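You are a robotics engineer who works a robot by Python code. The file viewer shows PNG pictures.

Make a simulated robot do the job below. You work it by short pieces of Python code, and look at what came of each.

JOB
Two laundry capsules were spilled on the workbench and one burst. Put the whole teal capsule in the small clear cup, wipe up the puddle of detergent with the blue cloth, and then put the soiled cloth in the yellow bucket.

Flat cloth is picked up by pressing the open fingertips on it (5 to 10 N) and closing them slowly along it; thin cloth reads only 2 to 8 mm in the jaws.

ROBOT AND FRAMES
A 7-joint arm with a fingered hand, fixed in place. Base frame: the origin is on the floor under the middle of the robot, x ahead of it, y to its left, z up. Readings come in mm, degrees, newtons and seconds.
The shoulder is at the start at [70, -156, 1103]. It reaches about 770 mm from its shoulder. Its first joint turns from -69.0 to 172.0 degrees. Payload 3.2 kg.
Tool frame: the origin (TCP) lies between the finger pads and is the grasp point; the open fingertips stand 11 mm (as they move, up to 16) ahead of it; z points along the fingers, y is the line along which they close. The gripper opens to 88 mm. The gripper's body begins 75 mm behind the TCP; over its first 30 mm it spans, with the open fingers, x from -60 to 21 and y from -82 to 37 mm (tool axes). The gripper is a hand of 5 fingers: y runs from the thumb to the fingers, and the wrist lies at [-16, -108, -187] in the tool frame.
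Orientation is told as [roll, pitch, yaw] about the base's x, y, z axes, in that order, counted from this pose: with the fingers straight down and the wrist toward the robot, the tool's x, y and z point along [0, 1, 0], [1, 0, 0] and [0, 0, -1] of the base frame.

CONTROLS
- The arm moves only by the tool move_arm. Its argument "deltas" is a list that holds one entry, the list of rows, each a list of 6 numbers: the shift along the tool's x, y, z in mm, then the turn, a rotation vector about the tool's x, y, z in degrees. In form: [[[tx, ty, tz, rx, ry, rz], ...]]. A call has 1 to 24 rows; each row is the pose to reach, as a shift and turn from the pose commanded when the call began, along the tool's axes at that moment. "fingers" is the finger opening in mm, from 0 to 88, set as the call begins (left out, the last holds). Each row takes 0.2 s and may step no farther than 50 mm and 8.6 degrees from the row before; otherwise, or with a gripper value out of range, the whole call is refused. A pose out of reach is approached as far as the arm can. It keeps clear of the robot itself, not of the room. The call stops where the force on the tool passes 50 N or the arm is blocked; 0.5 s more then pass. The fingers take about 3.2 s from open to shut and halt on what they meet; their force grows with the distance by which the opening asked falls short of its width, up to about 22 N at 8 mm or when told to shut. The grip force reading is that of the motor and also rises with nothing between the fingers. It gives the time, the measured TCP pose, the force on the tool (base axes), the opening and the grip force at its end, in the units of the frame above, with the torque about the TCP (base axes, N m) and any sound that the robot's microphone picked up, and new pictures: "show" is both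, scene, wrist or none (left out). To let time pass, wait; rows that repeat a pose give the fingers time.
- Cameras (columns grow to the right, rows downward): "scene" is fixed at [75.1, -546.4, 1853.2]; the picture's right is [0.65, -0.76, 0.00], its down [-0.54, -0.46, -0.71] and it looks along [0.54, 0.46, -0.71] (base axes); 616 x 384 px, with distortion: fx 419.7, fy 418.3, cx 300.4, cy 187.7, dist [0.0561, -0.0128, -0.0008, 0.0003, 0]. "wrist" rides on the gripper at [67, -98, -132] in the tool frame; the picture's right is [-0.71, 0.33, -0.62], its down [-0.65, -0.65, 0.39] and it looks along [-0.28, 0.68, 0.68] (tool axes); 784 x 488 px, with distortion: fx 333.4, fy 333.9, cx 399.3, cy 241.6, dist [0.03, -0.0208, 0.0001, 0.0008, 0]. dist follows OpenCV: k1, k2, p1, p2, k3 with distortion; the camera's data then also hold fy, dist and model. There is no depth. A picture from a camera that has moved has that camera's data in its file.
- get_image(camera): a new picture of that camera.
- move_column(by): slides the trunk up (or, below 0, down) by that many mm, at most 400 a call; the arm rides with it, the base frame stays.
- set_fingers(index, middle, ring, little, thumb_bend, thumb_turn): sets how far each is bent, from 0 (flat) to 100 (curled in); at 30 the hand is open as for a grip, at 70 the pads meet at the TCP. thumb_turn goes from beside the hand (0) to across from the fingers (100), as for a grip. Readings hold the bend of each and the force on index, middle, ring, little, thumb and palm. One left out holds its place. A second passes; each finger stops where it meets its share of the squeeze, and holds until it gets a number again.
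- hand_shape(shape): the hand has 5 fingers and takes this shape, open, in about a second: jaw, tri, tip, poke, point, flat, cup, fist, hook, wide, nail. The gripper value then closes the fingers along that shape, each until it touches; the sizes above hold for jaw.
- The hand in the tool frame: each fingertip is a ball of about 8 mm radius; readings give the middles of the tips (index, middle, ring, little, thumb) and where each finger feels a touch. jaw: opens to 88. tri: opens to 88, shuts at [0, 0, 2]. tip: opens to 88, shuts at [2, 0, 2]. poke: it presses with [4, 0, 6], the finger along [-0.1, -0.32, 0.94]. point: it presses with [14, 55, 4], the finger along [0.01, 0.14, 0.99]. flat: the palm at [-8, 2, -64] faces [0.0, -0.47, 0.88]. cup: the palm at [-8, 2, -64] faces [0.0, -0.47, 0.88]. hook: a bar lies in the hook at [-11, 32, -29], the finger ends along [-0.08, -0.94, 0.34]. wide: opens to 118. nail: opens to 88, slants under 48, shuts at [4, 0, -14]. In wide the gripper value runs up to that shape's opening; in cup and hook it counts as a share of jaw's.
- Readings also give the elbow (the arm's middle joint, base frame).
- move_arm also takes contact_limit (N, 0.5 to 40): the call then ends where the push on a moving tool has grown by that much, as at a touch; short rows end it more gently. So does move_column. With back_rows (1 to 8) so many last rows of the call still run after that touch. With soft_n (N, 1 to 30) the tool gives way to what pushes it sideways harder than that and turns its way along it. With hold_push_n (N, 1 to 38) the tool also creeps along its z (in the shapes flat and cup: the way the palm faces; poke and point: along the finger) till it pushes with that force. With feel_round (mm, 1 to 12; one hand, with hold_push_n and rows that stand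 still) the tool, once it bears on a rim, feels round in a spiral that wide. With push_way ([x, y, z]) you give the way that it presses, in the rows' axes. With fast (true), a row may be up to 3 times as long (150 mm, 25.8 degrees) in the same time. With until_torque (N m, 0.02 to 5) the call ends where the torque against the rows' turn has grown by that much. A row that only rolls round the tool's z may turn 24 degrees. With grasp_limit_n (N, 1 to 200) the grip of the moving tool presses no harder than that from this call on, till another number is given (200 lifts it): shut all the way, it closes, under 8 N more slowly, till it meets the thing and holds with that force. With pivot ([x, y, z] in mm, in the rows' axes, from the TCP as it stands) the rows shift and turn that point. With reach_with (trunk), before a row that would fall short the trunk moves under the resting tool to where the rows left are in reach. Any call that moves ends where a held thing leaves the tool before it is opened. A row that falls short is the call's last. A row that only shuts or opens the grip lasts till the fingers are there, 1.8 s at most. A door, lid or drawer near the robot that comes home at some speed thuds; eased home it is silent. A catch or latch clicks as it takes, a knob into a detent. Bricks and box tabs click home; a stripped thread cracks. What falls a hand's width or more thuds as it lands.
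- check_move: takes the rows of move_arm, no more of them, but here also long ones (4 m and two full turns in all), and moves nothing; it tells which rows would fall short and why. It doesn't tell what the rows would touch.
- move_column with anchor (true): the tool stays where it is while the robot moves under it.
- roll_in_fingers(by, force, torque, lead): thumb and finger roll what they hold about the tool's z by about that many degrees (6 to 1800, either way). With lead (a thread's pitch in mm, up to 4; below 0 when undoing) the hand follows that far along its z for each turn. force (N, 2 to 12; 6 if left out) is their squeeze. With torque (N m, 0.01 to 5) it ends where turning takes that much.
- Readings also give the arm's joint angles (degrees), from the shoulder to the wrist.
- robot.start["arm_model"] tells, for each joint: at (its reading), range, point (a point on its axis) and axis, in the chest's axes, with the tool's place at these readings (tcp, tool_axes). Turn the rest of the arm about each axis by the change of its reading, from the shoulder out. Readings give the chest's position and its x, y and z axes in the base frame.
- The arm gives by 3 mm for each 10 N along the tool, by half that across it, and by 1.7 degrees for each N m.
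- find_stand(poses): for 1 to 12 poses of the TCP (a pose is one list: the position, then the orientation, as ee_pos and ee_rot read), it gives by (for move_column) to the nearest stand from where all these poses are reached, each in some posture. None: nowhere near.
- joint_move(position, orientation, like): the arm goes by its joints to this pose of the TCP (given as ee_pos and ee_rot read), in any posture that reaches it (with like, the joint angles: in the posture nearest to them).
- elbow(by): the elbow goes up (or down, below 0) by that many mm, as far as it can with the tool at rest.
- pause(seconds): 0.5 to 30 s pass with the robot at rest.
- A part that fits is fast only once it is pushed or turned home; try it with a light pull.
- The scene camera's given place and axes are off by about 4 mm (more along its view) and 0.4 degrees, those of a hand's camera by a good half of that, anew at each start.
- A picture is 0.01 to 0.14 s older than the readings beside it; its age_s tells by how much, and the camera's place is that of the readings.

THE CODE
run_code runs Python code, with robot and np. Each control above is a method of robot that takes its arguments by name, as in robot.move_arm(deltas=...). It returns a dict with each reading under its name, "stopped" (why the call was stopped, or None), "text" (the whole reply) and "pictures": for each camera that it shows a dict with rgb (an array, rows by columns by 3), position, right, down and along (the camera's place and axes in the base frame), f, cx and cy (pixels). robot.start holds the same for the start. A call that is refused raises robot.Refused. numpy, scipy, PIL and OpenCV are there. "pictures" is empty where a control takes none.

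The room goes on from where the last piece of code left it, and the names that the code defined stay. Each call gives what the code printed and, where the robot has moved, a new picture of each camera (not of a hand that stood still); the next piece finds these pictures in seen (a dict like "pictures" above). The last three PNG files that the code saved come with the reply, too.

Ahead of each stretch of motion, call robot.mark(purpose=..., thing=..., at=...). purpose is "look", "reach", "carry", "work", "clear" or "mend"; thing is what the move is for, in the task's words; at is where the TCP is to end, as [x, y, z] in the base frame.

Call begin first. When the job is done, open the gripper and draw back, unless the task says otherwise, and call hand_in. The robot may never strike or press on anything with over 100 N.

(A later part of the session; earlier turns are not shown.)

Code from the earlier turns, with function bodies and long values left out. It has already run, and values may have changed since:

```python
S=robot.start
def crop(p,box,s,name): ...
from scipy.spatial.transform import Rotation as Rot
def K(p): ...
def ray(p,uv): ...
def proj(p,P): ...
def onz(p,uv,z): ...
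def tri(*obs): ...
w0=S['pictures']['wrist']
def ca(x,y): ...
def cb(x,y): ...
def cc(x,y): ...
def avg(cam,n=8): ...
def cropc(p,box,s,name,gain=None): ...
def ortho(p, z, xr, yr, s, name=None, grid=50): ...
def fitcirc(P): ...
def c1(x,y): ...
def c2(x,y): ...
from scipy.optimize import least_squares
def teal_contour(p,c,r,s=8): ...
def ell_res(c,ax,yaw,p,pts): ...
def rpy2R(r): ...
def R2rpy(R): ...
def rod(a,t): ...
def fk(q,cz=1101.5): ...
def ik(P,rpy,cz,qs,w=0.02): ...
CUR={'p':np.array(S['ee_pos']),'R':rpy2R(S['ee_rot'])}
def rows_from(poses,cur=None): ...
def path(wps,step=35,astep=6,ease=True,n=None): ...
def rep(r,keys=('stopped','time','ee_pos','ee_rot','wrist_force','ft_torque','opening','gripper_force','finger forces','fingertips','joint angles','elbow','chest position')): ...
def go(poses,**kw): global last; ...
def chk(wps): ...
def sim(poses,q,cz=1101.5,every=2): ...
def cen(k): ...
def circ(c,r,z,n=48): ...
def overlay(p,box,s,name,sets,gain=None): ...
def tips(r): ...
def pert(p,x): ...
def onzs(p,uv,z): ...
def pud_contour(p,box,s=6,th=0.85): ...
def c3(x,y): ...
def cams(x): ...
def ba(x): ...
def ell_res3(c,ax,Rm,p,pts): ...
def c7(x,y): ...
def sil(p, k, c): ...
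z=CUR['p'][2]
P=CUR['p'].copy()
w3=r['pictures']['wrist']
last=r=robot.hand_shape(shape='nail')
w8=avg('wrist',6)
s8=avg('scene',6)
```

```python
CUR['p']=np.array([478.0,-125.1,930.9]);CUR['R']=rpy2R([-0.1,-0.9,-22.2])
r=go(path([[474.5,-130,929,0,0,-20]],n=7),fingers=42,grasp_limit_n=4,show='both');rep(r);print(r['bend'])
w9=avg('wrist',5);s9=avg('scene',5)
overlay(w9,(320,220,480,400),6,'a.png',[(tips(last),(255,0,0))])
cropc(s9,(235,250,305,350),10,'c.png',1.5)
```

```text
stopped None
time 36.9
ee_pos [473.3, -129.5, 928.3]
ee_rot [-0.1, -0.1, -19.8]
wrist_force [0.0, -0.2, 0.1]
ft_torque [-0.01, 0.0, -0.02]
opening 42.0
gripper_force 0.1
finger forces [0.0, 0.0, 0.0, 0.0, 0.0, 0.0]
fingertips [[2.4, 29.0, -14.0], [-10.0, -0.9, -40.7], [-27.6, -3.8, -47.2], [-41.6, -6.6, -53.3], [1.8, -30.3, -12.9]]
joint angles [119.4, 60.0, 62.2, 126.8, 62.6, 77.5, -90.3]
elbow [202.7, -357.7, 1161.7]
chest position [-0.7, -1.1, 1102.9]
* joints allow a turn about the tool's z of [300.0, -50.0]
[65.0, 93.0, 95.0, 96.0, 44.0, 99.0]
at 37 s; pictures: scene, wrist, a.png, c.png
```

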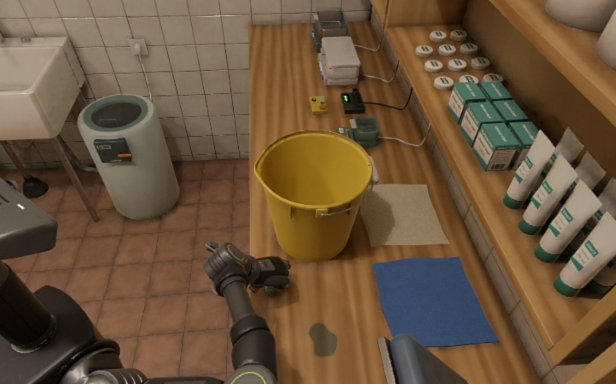

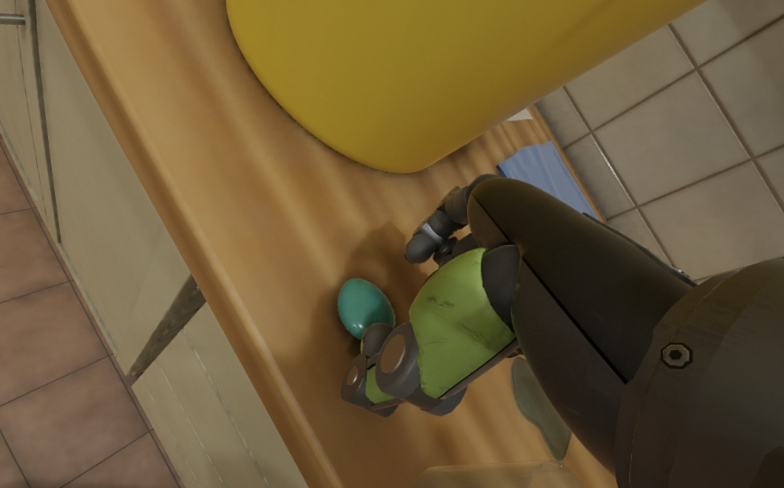

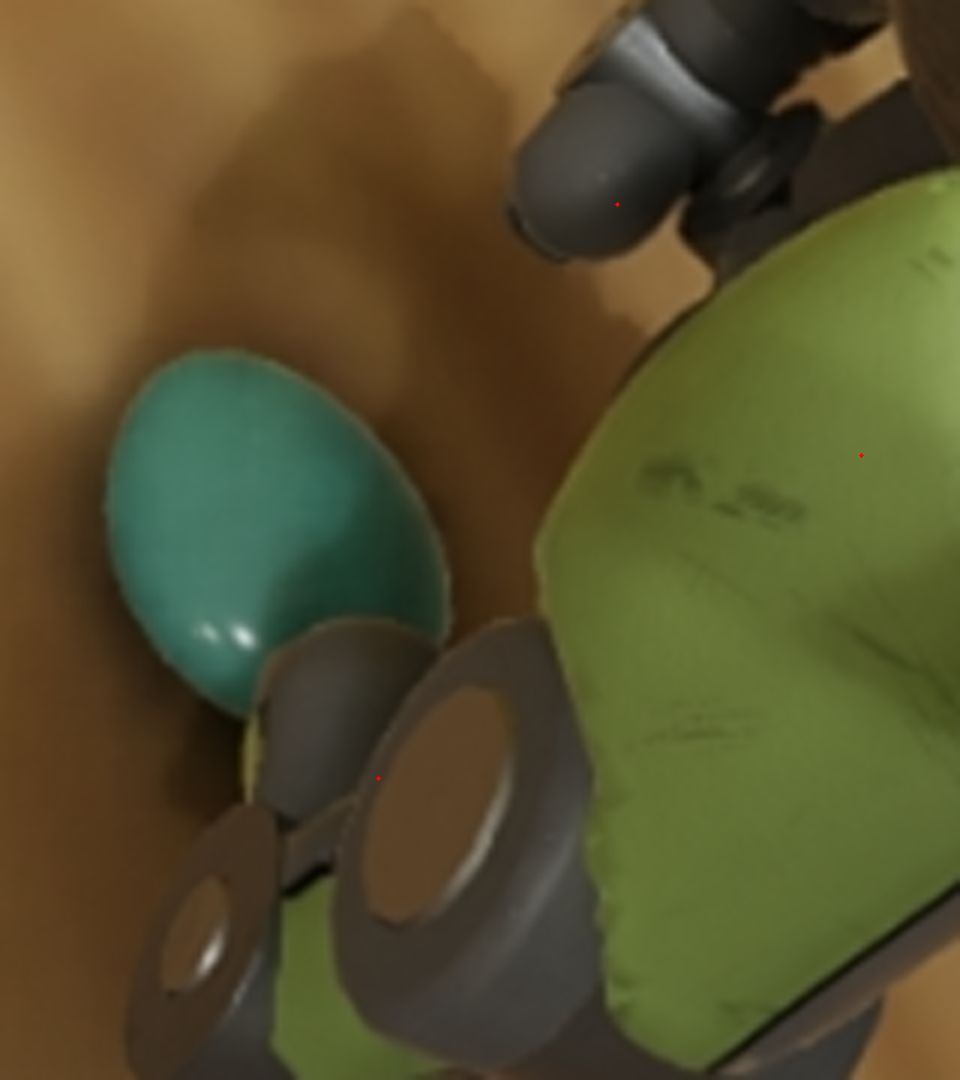

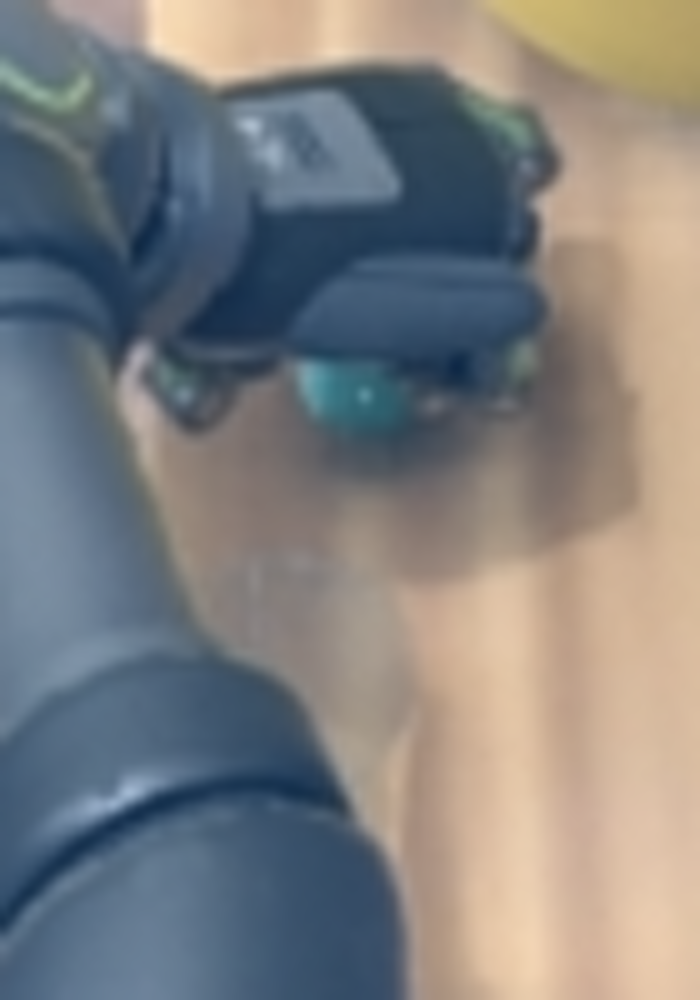

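```python
def toolcam(p,r):
    Rt=rpy2R(r['ee_rot']);q=dict(p);q['position']=Rt.T@(p['position']-np.array(r['ee_pos']))
    for k in('right','down','along'): q[k]=Rt.T@p[k]
    return q
TC=toolcam(w0,S);print(TC['position'],np.round(TC['along'],3).tolist(),toolcam(last['pictures']['wrist'],last)['position'],np.round(toolcam(last['pictures']['wrist'],last)['along'],3).tolist(),toolcam(w9,last)['position'])
TC['position']=np.array([67,-98,-132.])
k9=teal_contour(w9,(366,309),40)[::10];k9=k9[~((k9[:,1]>321)&(k9[:,0]>360)&(k9[:,0]<393))]
c9=cen(k9);print(c9)
for zc in (18,20,22): print(onz(TC,c9,zc))
print('index ball',onz(TC,(320+595/6-.4,220+178/6-.4),-14),'thumb ball',onz(TC,(320+372/6-.4,220+745/6-.4),-13))
def f(x): return ell_res3(np.r_[x[:2],20],[x[2],x[3],8.5],Rot.from_euler('z',x[4],degrees=True).as_matrix(),TC,k9)
print(least_squares(f,[0,0,19,15,0]).x)
```

```text
[  67.5  -97.8 -132.5] [-0.278, 0.68, 0.678] [  66.6  -95.4 -132.6] [-0.279, 0.68, 0.678] [  66.6  -95.4 -132.6]
(365.0123596191406, 311.8187255859375)
[ 4.9 -5.3 18. ]
[ 4.1 -4.1 20. ]
[ 3.3 -2.9 22. ]
index ball [  6.5  26.1 -14. ] thumb ball [  4.2 -31.6 -13. ]
[ 3.7 -3.4 19.6 15.3 15.6]
at 37 s; pictures: none, as the robot has not moved
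```

```python
P0=CUR['p'].copy();T=P0+CUR['R']@np.array([0,-2,0])
zs=[926,922,917,912,907,903,900,898,896.5,895.5,894.5,893.5,892.5,891.5]
ps_=[]
for i,z in enumerate(zs):
    t=min(1,(i+1)/3);ps_.append((np.r_[(P0+(T-P0)*t)[:2],z],rpy2R([0,0.3*t,-20-7*t])))
r=go(ps_,contact_limit=3,show='both');rep(r)
w3=r['pictures']['wrist'];TC['rgb']=w3['rgb'];TC.pop('f32',None)
overlay(TC,(320,220,480,400),6,'a.png',[(r['fingertips'],(255,0,0)),([[4,-1.5,-13]],(255,255,255))])
```

```text
stopped stopped in row 14: the force on the tool changed by as much as was asked; the commanded pose now lies on the row's line, as far along as the tool got
time 40.2
ee_pos [473.1, -128.4, 895.5]
ee_rot [0.2, 0.0, -26.8]
wrist_force [-0.2, 0.4, 0.9]
ft_torque [0.02, -0.04, 0.01]
opening 41.7
gripper_force 0.1
finger forces [0.4, 0.0, 0.0, 0.0, 0.1, 0.0]
fingertips [[2.8, 28.5, -12.9], [-10.0, -0.9, -40.7], [-27.6, -3.8, -47.2], [-41.6, -6.6, -53.3], [2.5, -29.1, -14.8]]
joint angles [115.7, 55.7, 59.4, 125.5, 58.8, 78.8, -79.2]
elbow [218.9, -348.5, 1158.4]
chest position [-0.7, -1.2, 1102.8]
* joints allow a turn about the tool's z of [280.0, -60.0]
* stopped in row 14 the force on the tool changed by as much as was asked; the commanded pose now lies on the row's line, as far along as the tool got
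at 40 s; pictures: scene, wrist, a.png
```

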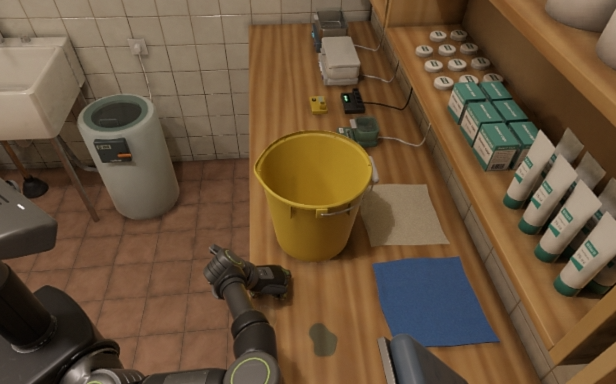

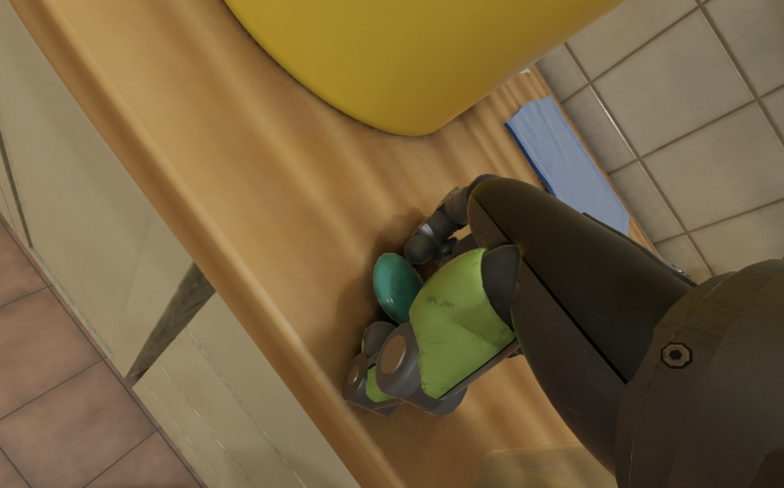

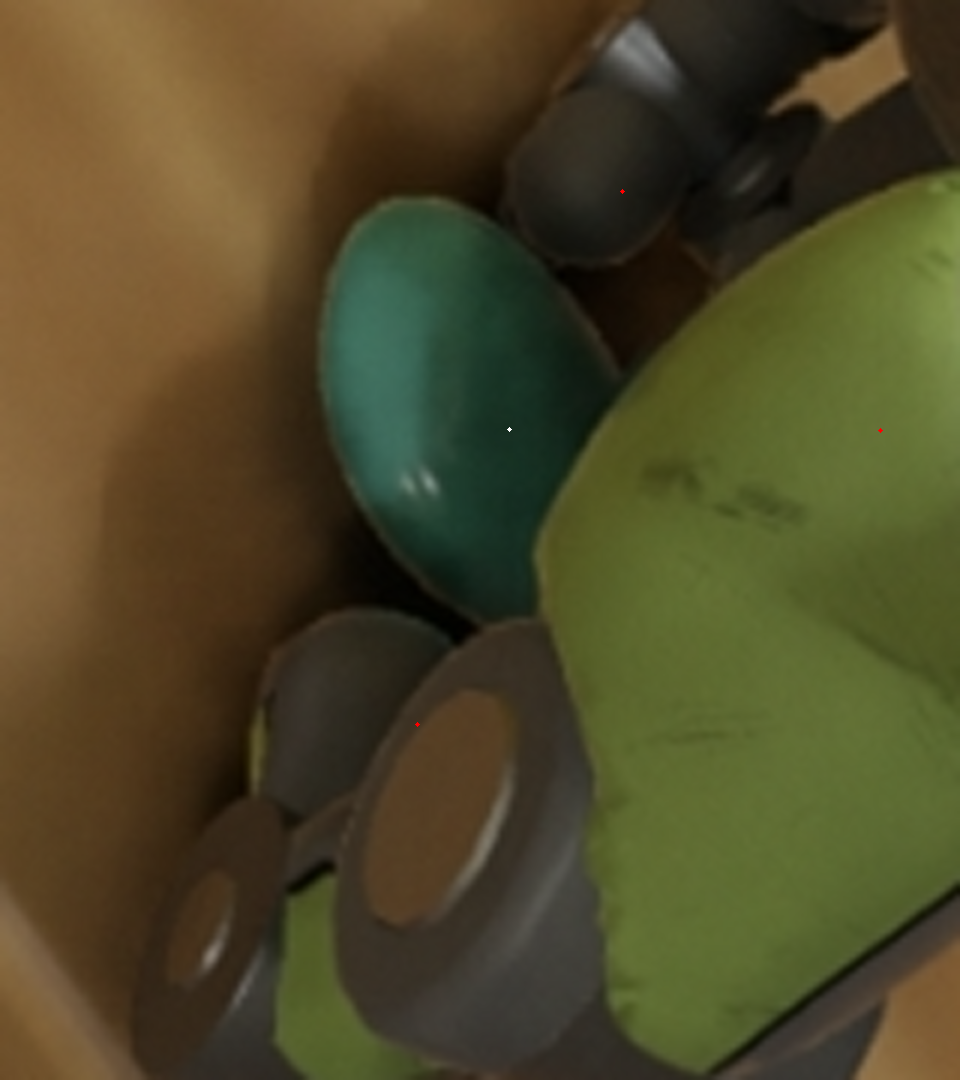

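```python
r=go([(CUR['p'],CUR['R'])]*3,hold_push_n=3);rep(r,('ee_pos','finger forces'))
r=go([(CUR['p'],CUR['R'])]*5,fingers=0,grasp_limit_n=4,hold_push_n=3,show='both');rep(r);print(r['bend'])
TC['rgb']=r['pictures']['wrist']['rgb']
overlay(TC,(320,220,480,400),6,'a.png',[(r['fingertips'],(255,0,0)),([[4,-1.5,-13]],(255,255,255))])
```

```text
ee_pos [473.6, -128.2, 895.0]
finger forces [1.4, 0.5, 0.0, 0.0, 0.6, 0.1]
* mean force [0.05, -0.12, 1.97]
* touch [[7.9, 26.6, -4.6], [-7.4, 3.6, -20.2], None, None, [2.1, -29.6, -4.9]]
* joints allow a turn about the tool's z of [280.0, -60.0]
stopped None
time 42.8
ee_pos [473.8, -128.9, 895.0]
ee_rot [0.3, -0.1, -26.8]
wrist_force [0.2, -0.9, 2.9]
ft_torque [-0.02, -0.03, 0.01]
opening 28.0
gripper_force 4.3
finger forces [6.8, 0.0, 0.1, 0.0, 5.5, 0.0]
fingertips [[3.8, 21.6, -12.9], [-10.1, -0.8, -46.5], [-28.3, -4.3, -51.8], [-41.9, -6.4, -57.1], [1.4, -22.4, -14.1]]
joint angles [115.6, 55.7, 59.3, 125.5, 58.5, 78.7, -79.0]
elbow [223.0, -347.8, 1159.3]
chest position [-1.1, -1.0, 1102.9]
* mean force [-0.01, -0.01, 2.83]
* touch [[5.4, 17.3, -10.0], None, None, None, [2.3, -15.7, -14.1]]
* joints allow a turn about the tool's z of [280.0, -60.0]
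[71.0, 98.0, 99.0, 100.0, 45.0, 100.0]
at 43 s; pictures: scene, wrist, a.png
```

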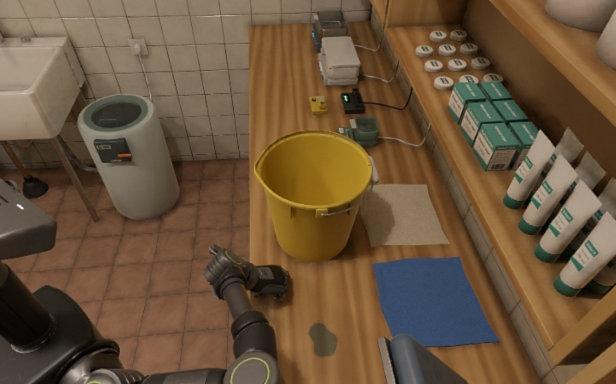

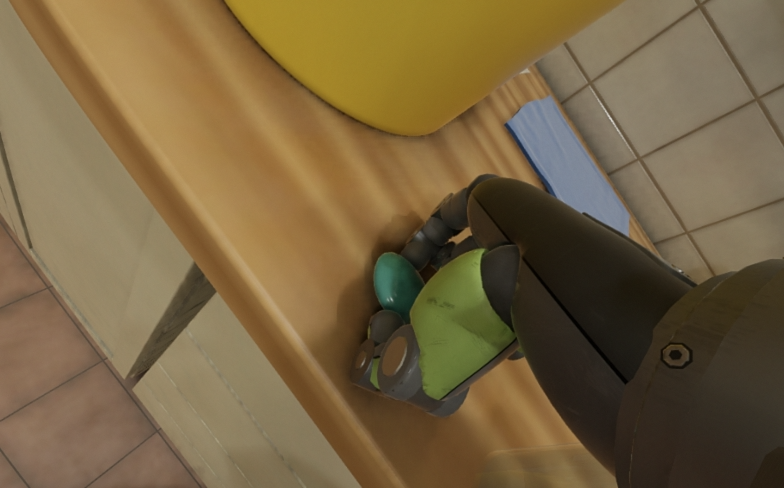

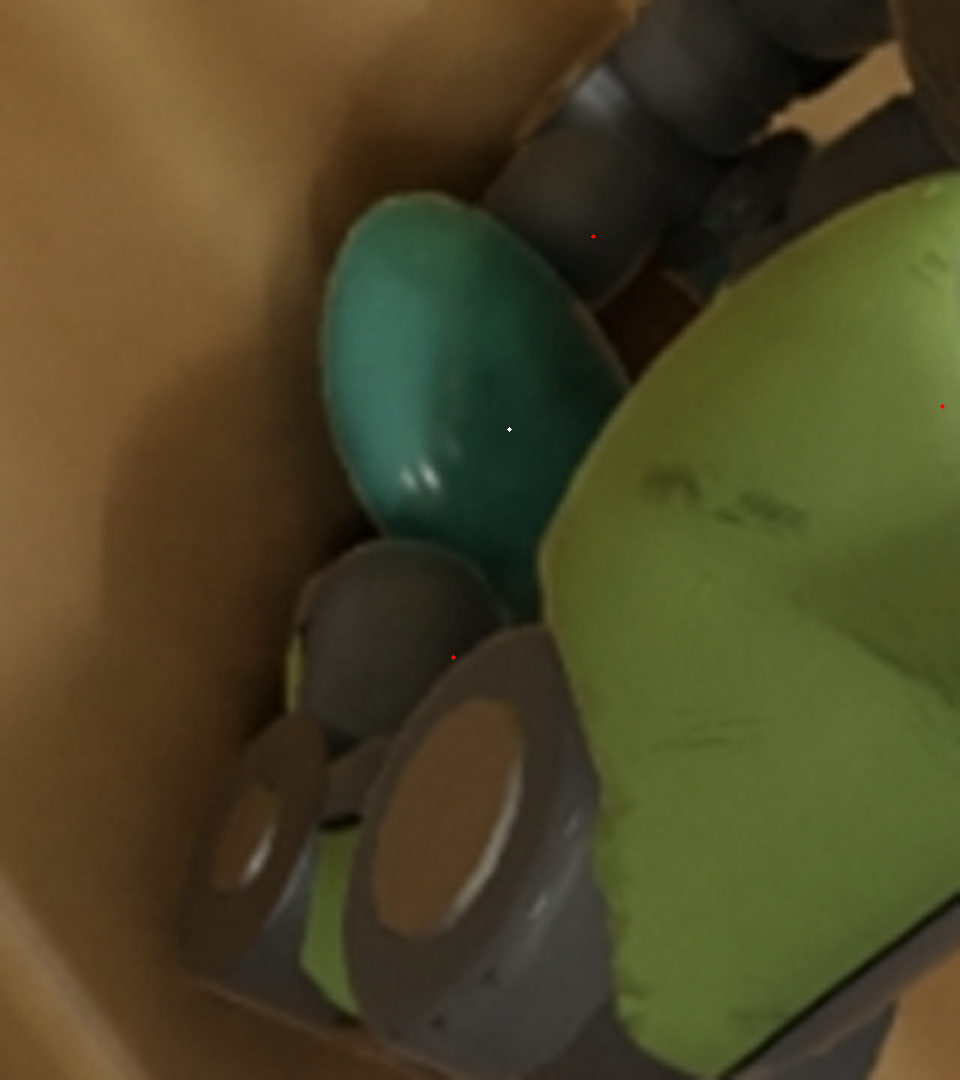

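```python
robot.mark(purpose='carry',thing='whole teal capsule',at=[378,-192,970])
P=CUR['p'].copy()
r=go([(P+[0,0,dz],CUR['R']) for dz in (8,16,24)],show='both');rep(r)
TC['rgb']=r['pictures']['wrist']['rgb']
overlay(TC,(320,220,480,400),6,'a.png',[(r['fingertips'],(255,0,0)),([[4,-1.5,-13]],(255,255,255))])
```

```text
stopped None
time 43.9
ee_pos [473.5, -128.9, 916.9]
ee_rot [0.1, 0.1, -26.7]
wrist_force [0.6, -0.3, 0.2]
ft_torque [0.01, 0.02, 0.0]
opening 27.9
gripper_force 4.3
finger forces [4.4, 0.0, 0.0, 0.0, 4.8, 0.1]
fingertips [[3.8, 21.6, -12.9], [-10.0, -1.0, -47.1], [-27.6, -4.3, -52.9], [-41.9, -6.4, -57.1], [1.4, -22.4, -14.1]]
joint angles [118.4, 56.3, 61.0, 125.6, 62.3, 80.4, -81.4]
elbow [217.1, -346.3, 1166.9]
chest position [-0.6, -1.2, 1102.9]
* touch [[3.4, 16.9, -11.8], None, None, None, [2.2, -15.9, -14.1]]
* joints allow a turn about the tool's z of [290.0, -60.0]
at 44 s; pictures: scene, wrist, a.png
```

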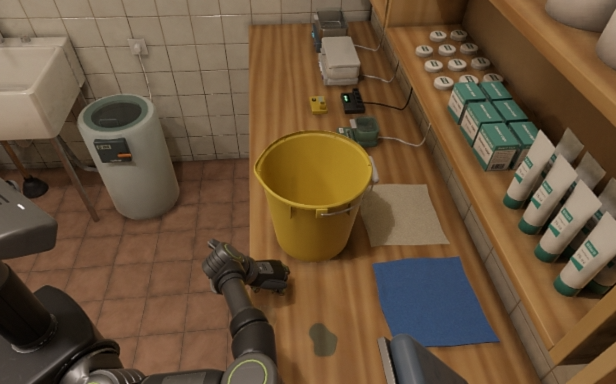

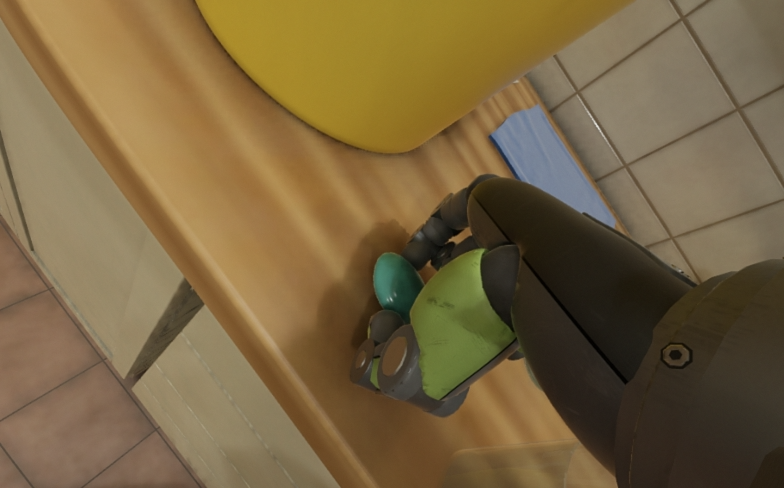

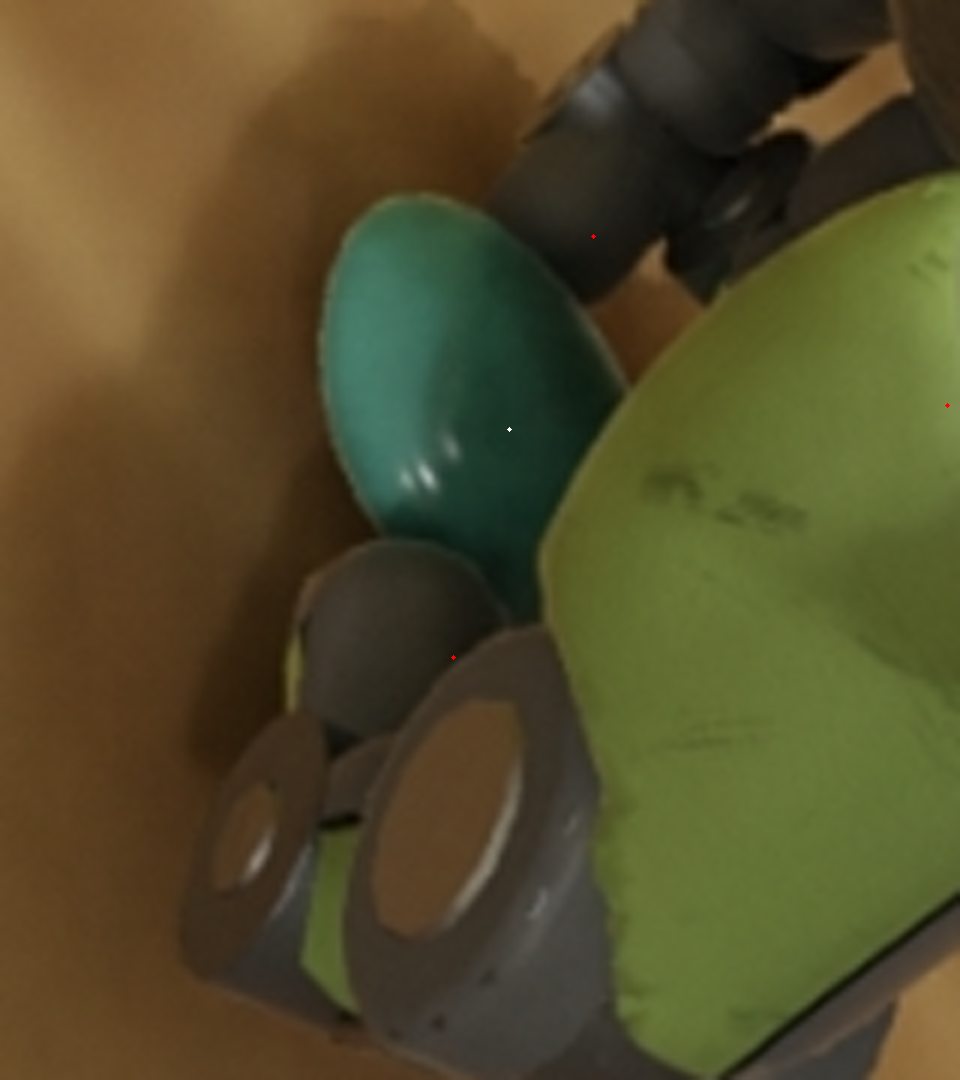

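```python
CUR['p']=np.array(last['ee_pos']);CUR['R']=rpy2R(last['ee_rot'])
for ps_ in(-35,-45,-55):
    T=np.array([377,-189.5,0])-rpy2R([0,0,ps_])@[3.5,-.5,0]
    chk([[465,-135,985,0,0,-30],[T[0],T[1],985,0,0,ps_],[T[0],T[1],969,0,0,ps_]])
    print(ik([T[0],T[1],969],[0,0,ps_],1102.9,np.array(last['joint angles'])))
```

```text
would fall short: row 2, 3 (row 2: joint 4 at its end (1 is at the shoulder); short by 13.0 mm and 1.0 degrees; the last pose is in reach with the trunk moved by -50.0 mm; with reach_with the robot looks for a place from which the rows are in reach)
fingertips at the last pose, as now bent (base frame): [[396.0, -202.0, 982.0], [369.0, -200.0, 1016.0], [356.0, -213.0, 1022.0], [345.0, -222.0, 1027.0], [358.0, -177.0, 983.0]]
(array([138.7,  79.1,  55.7, 143. ,  71.1,  96.5, -86. ]), np.float64(13.818093035427328))
would fall short: row 3 (row 3: joint 4 at its end (1 is at the shoulder); short by 9.0 mm and 0.0 degrees; the last pose is in reach with the trunk moved by -50.0 mm; with reach_with the robot looks for a place from which the rows are in reach)
fingertips at the last pose, as now bent (base frame): [[393.0, -205.0, 982.0], [367.0, -198.0, 1016.0], [352.0, -209.0, 1022.0], [340.0, -216.0, 1027.0], [360.0, -174.0, 983.0]]
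(array([133.7,  75. ,  60.1, 143. ,  72.1, 101.9, -73.3]), np.float64(6.060028763340894))
every row is in reach
fingertips at the last pose, as now bent (base frame): [[390.0, -207.0, 982.0], [366.0, -196.0, 1016.0], [349.0, -204.0, 1023.0], [336.0, -210.0, 1027.0], [363.0, -171.0, 983.0]]
(array([128.2,  71.1,  64.9, 141.7,  74.2, 107.2, -61.8]), np.float64(0.0053506189156673455))
at 44 s; pictures: scene, wrist
```

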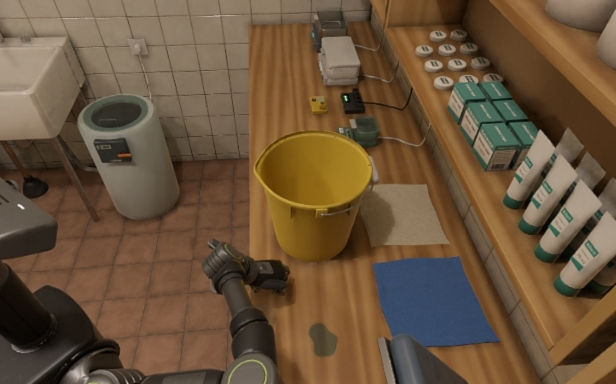

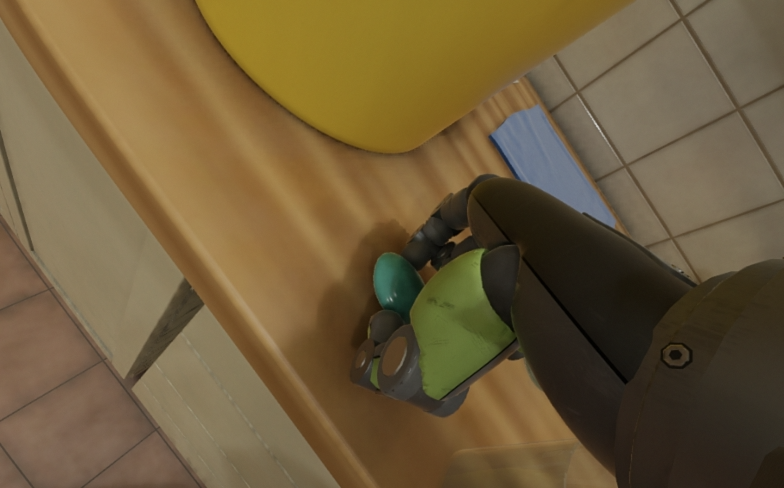

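```python
T=np.array([377,-189.5,0])-rpy2R([0,0,-55])@[3.5,-.5,0]
robot.mark(purpose='carry',thing='whole teal capsule',at=[float(T[0]),float(T[1]),970])
r=go(path([[464,-135,968,0,0,-31],[440,-151,985,0,0,-38],[T[0],T[1],981,0,0,-55]],step=17,astep=4),show='both');rep(r)
w10=r['pictures']['wrist'];s10=r['pictures']['scene']
overlay(w10,(300,220,480,420),5,'a.png',[(tips(r),(255,0,0)),(circ((377,-188),31,971),(255,0,0)),(circ((377,-188),24.5,901),(0,255,0))],1.6)
cropc(w10,(0,0,784,488),2,'b.png')
```

```text
stopped None
time 46.7
ee_pos [373.4, -191.7, 981.6]
ee_rot [0.1, 0.1, -55.1]
wrist_force [-0.6, 0.2, 0.4]
ft_torque [-0.01, 0.05, 0.01]
opening 27.9
gripper_force 4.8
finger forces [4.5, 0.0, 0.0, 0.0, 4.8, 0.0]
fingertips [[3.8, 21.6, -12.9], [-10.0, -1.0, -47.1], [-27.6, -4.3, -52.9], [-41.9, -6.4, -57.1], [1.4, -22.4, -14.1]]
joint angles [132.6, 70.2, 64.1, 141.1, 77.6, 107.9, -62.2]
elbow [159.9, -382.8, 1169.0]
chest position [-1.2, -1.5, 1102.9]
* touch [[4.7, 17.0, -11.8], None, None, None, [1.6, -15.6, -13.2]]
* joints allow a turn about the tool's z of [260.0, -10.0]
at 47 s; pictures: scene, wrist, a.png, b.png
```

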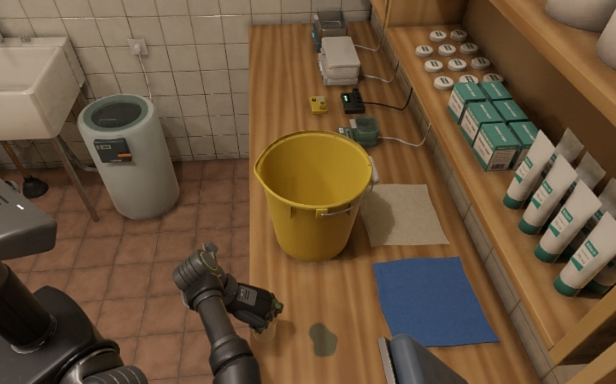

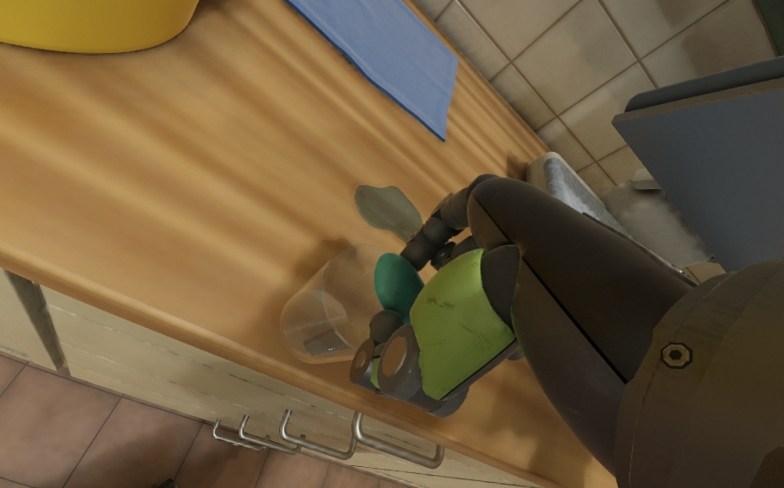

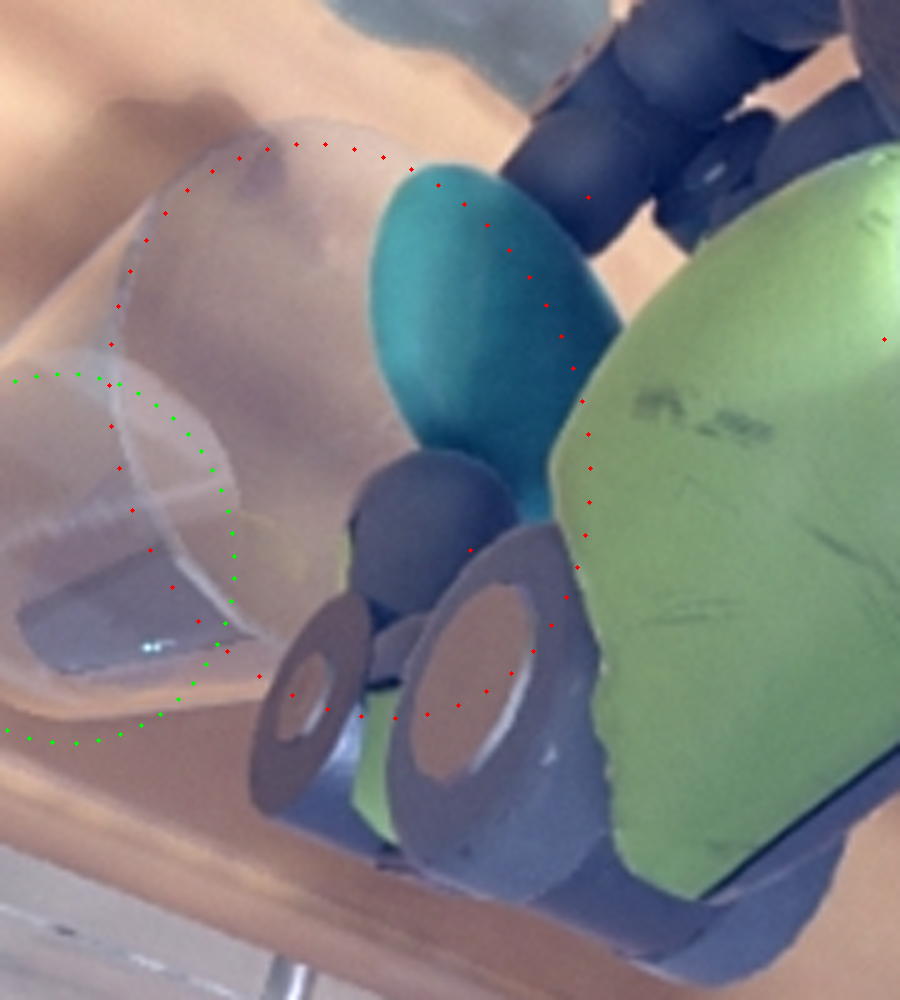

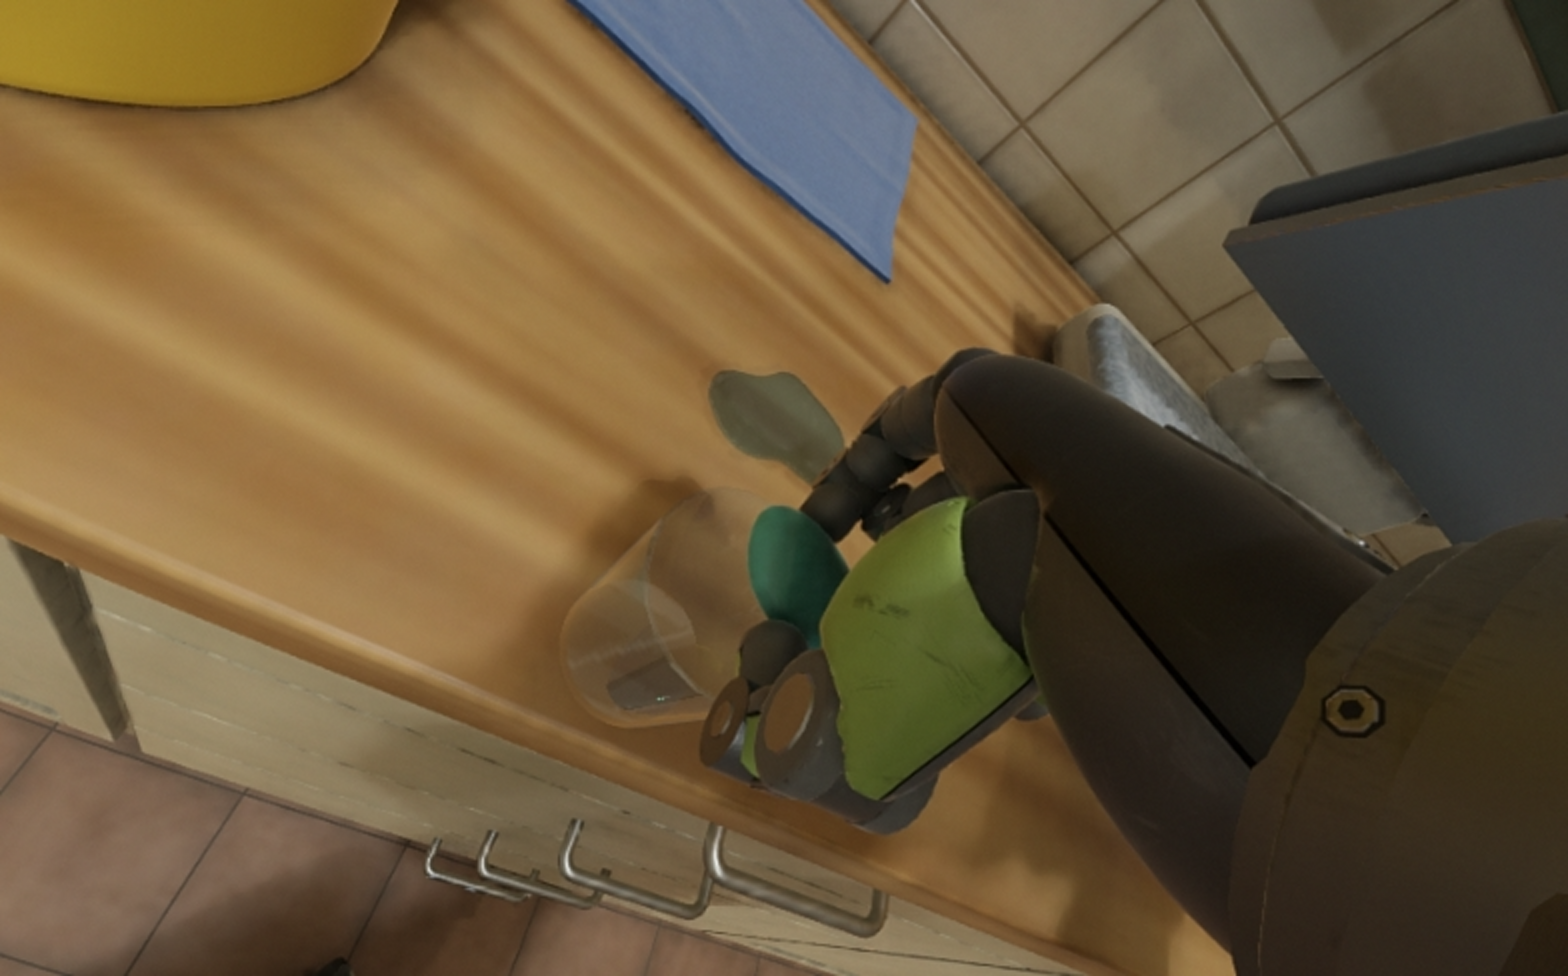

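```python
def c5(x,y): return (300+(x+.5)/5-.5,220+(y+.5)/5-.5)
rim=[c5(*q) for q in [(420,150),(370,127),(310,117),(250,128),(195,158),(150,210),(122,290),(113,380),(135,480),(180,565),(250,635)]]
cen_,rr,_=fitcirc(onzs(TC,rim,10));print(cen_,rr)
dt=np.r_[cen_-[4.5,-1.5],0];print(dt)
assert np.linalg.norm(dt)<8
P0=CUR['p'].copy();T=P0+CUR['R']@dt
r=go([(np.r_[(P0+(T-P0)*t)[:2],z],CUR['R']) for t,z in((.4,978),(.8,974),(1,971),(1,969))],contact_limit=2,show='both');rep(r)
TC['rgb']=r['pictures']['wrist']['rgb']
overlay(TC,(300,220,480,420),5,'a.png',[(circ((4.5,-1.5),31,r['ee_pos'][2]-971),(255,0,0))],1.6)
```

```text
[7.1 0.8] 31.1
[2.6 2.3 0. ]
stopped None
time 47.9
ee_pos [378.0, -192.4, 968.8]
ee_rot [-0.1, 0.1, -55.0]
wrist_force [-0.2, 0.5, 0.0]
ft_torque [-0.01, -0.01, -0.03]
opening 27.9
gripper_force 3.9
finger forces [4.5, 0.0, 0.1, 0.1, 4.9, 0.1]
fingertips [[3.8, 21.6, -12.9], [-10.0, -1.0, -47.1], [-27.6, -4.3, -52.9], [-41.9, -6.4, -57.1], [1.4, -22.4, -14.1]]
joint angles [131.0, 69.7, 62.4, 140.8, 75.3, 106.3, -61.7]
elbow [160.8, -381.6, 1161.2]
chest position [-0.9, -1.3, 1102.9]
* touch [[4.1, 17.1, -12.5], None, None, None, [2.0, -15.9, -14.7]]
* joints allow a turn about the tool's z of [260.0, -10.0]
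at 48 s; pictures: scene, wrist, a.png
```

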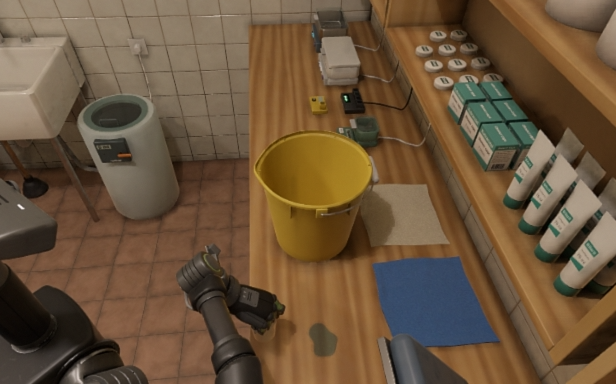

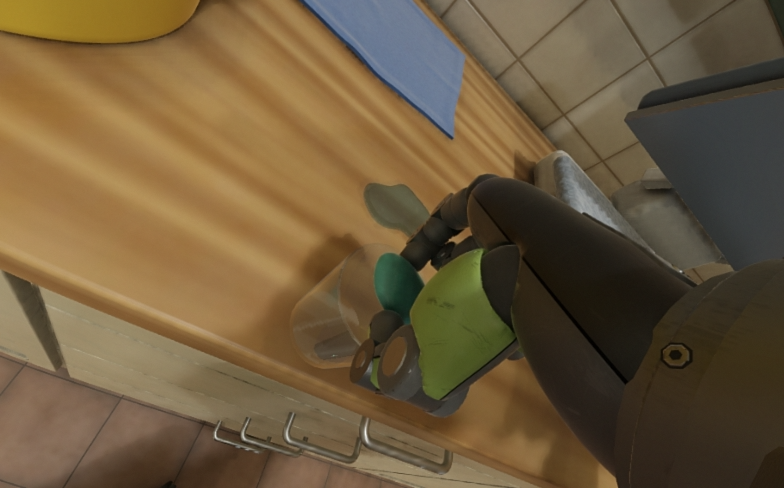

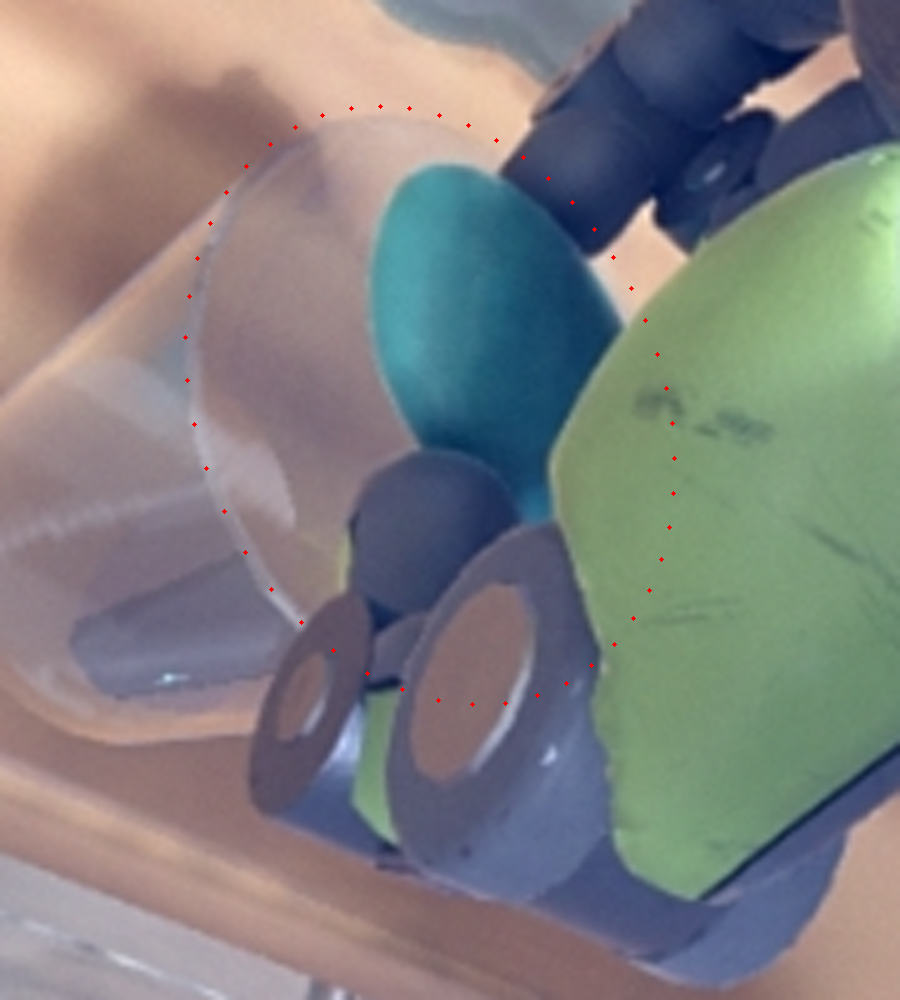

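```python
robot.mark(purpose='clear',thing='whole teal capsule',at=[378,-192,969])
r=go([(CUR['p'],CUR['R'])],fingers=42,show='both');rep(r)
w11=avg('wrist',6);s11=avg('scene',6)
cropc(w11,(270,220,480,420),5,'a.png')
cropc(w11,(440,0,784,300),4,'b.png')
```

```text
stopped None
time 49.1
ee_pos [377.5, -192.7, 968.5]
ee_rot [-0.1, 0.1, -55.0]
wrist_force [-0.8, -0.3, 0.2]
ft_torque [0.01, -0.02, -0.01]
opening 40.9
gripper_force 0.1
finger forces [0.1, 0.0, 0.0, 0.1, 0.1, 0.0]
fingertips [[2.2, 28.4, -13.4], [-10.2, -0.6, -40.5], [-28.0, -4.7, -48.4], [-42.1, -7.1, -52.4], [1.8, -29.9, -13.5]]
joint angles [131.1, 69.9, 62.4, 140.9, 75.2, 106.3, -61.7]
elbow [161.6, -381.1, 1163.6]
chest position [-1.0, -1.3, 1102.9]
* mean force [-0.13, 0.05, 0.1]
* joints allow a turn about the tool's z of [260.0, -10.0]
at 50 s; pictures: scene, wrist, a.png, b.png
```

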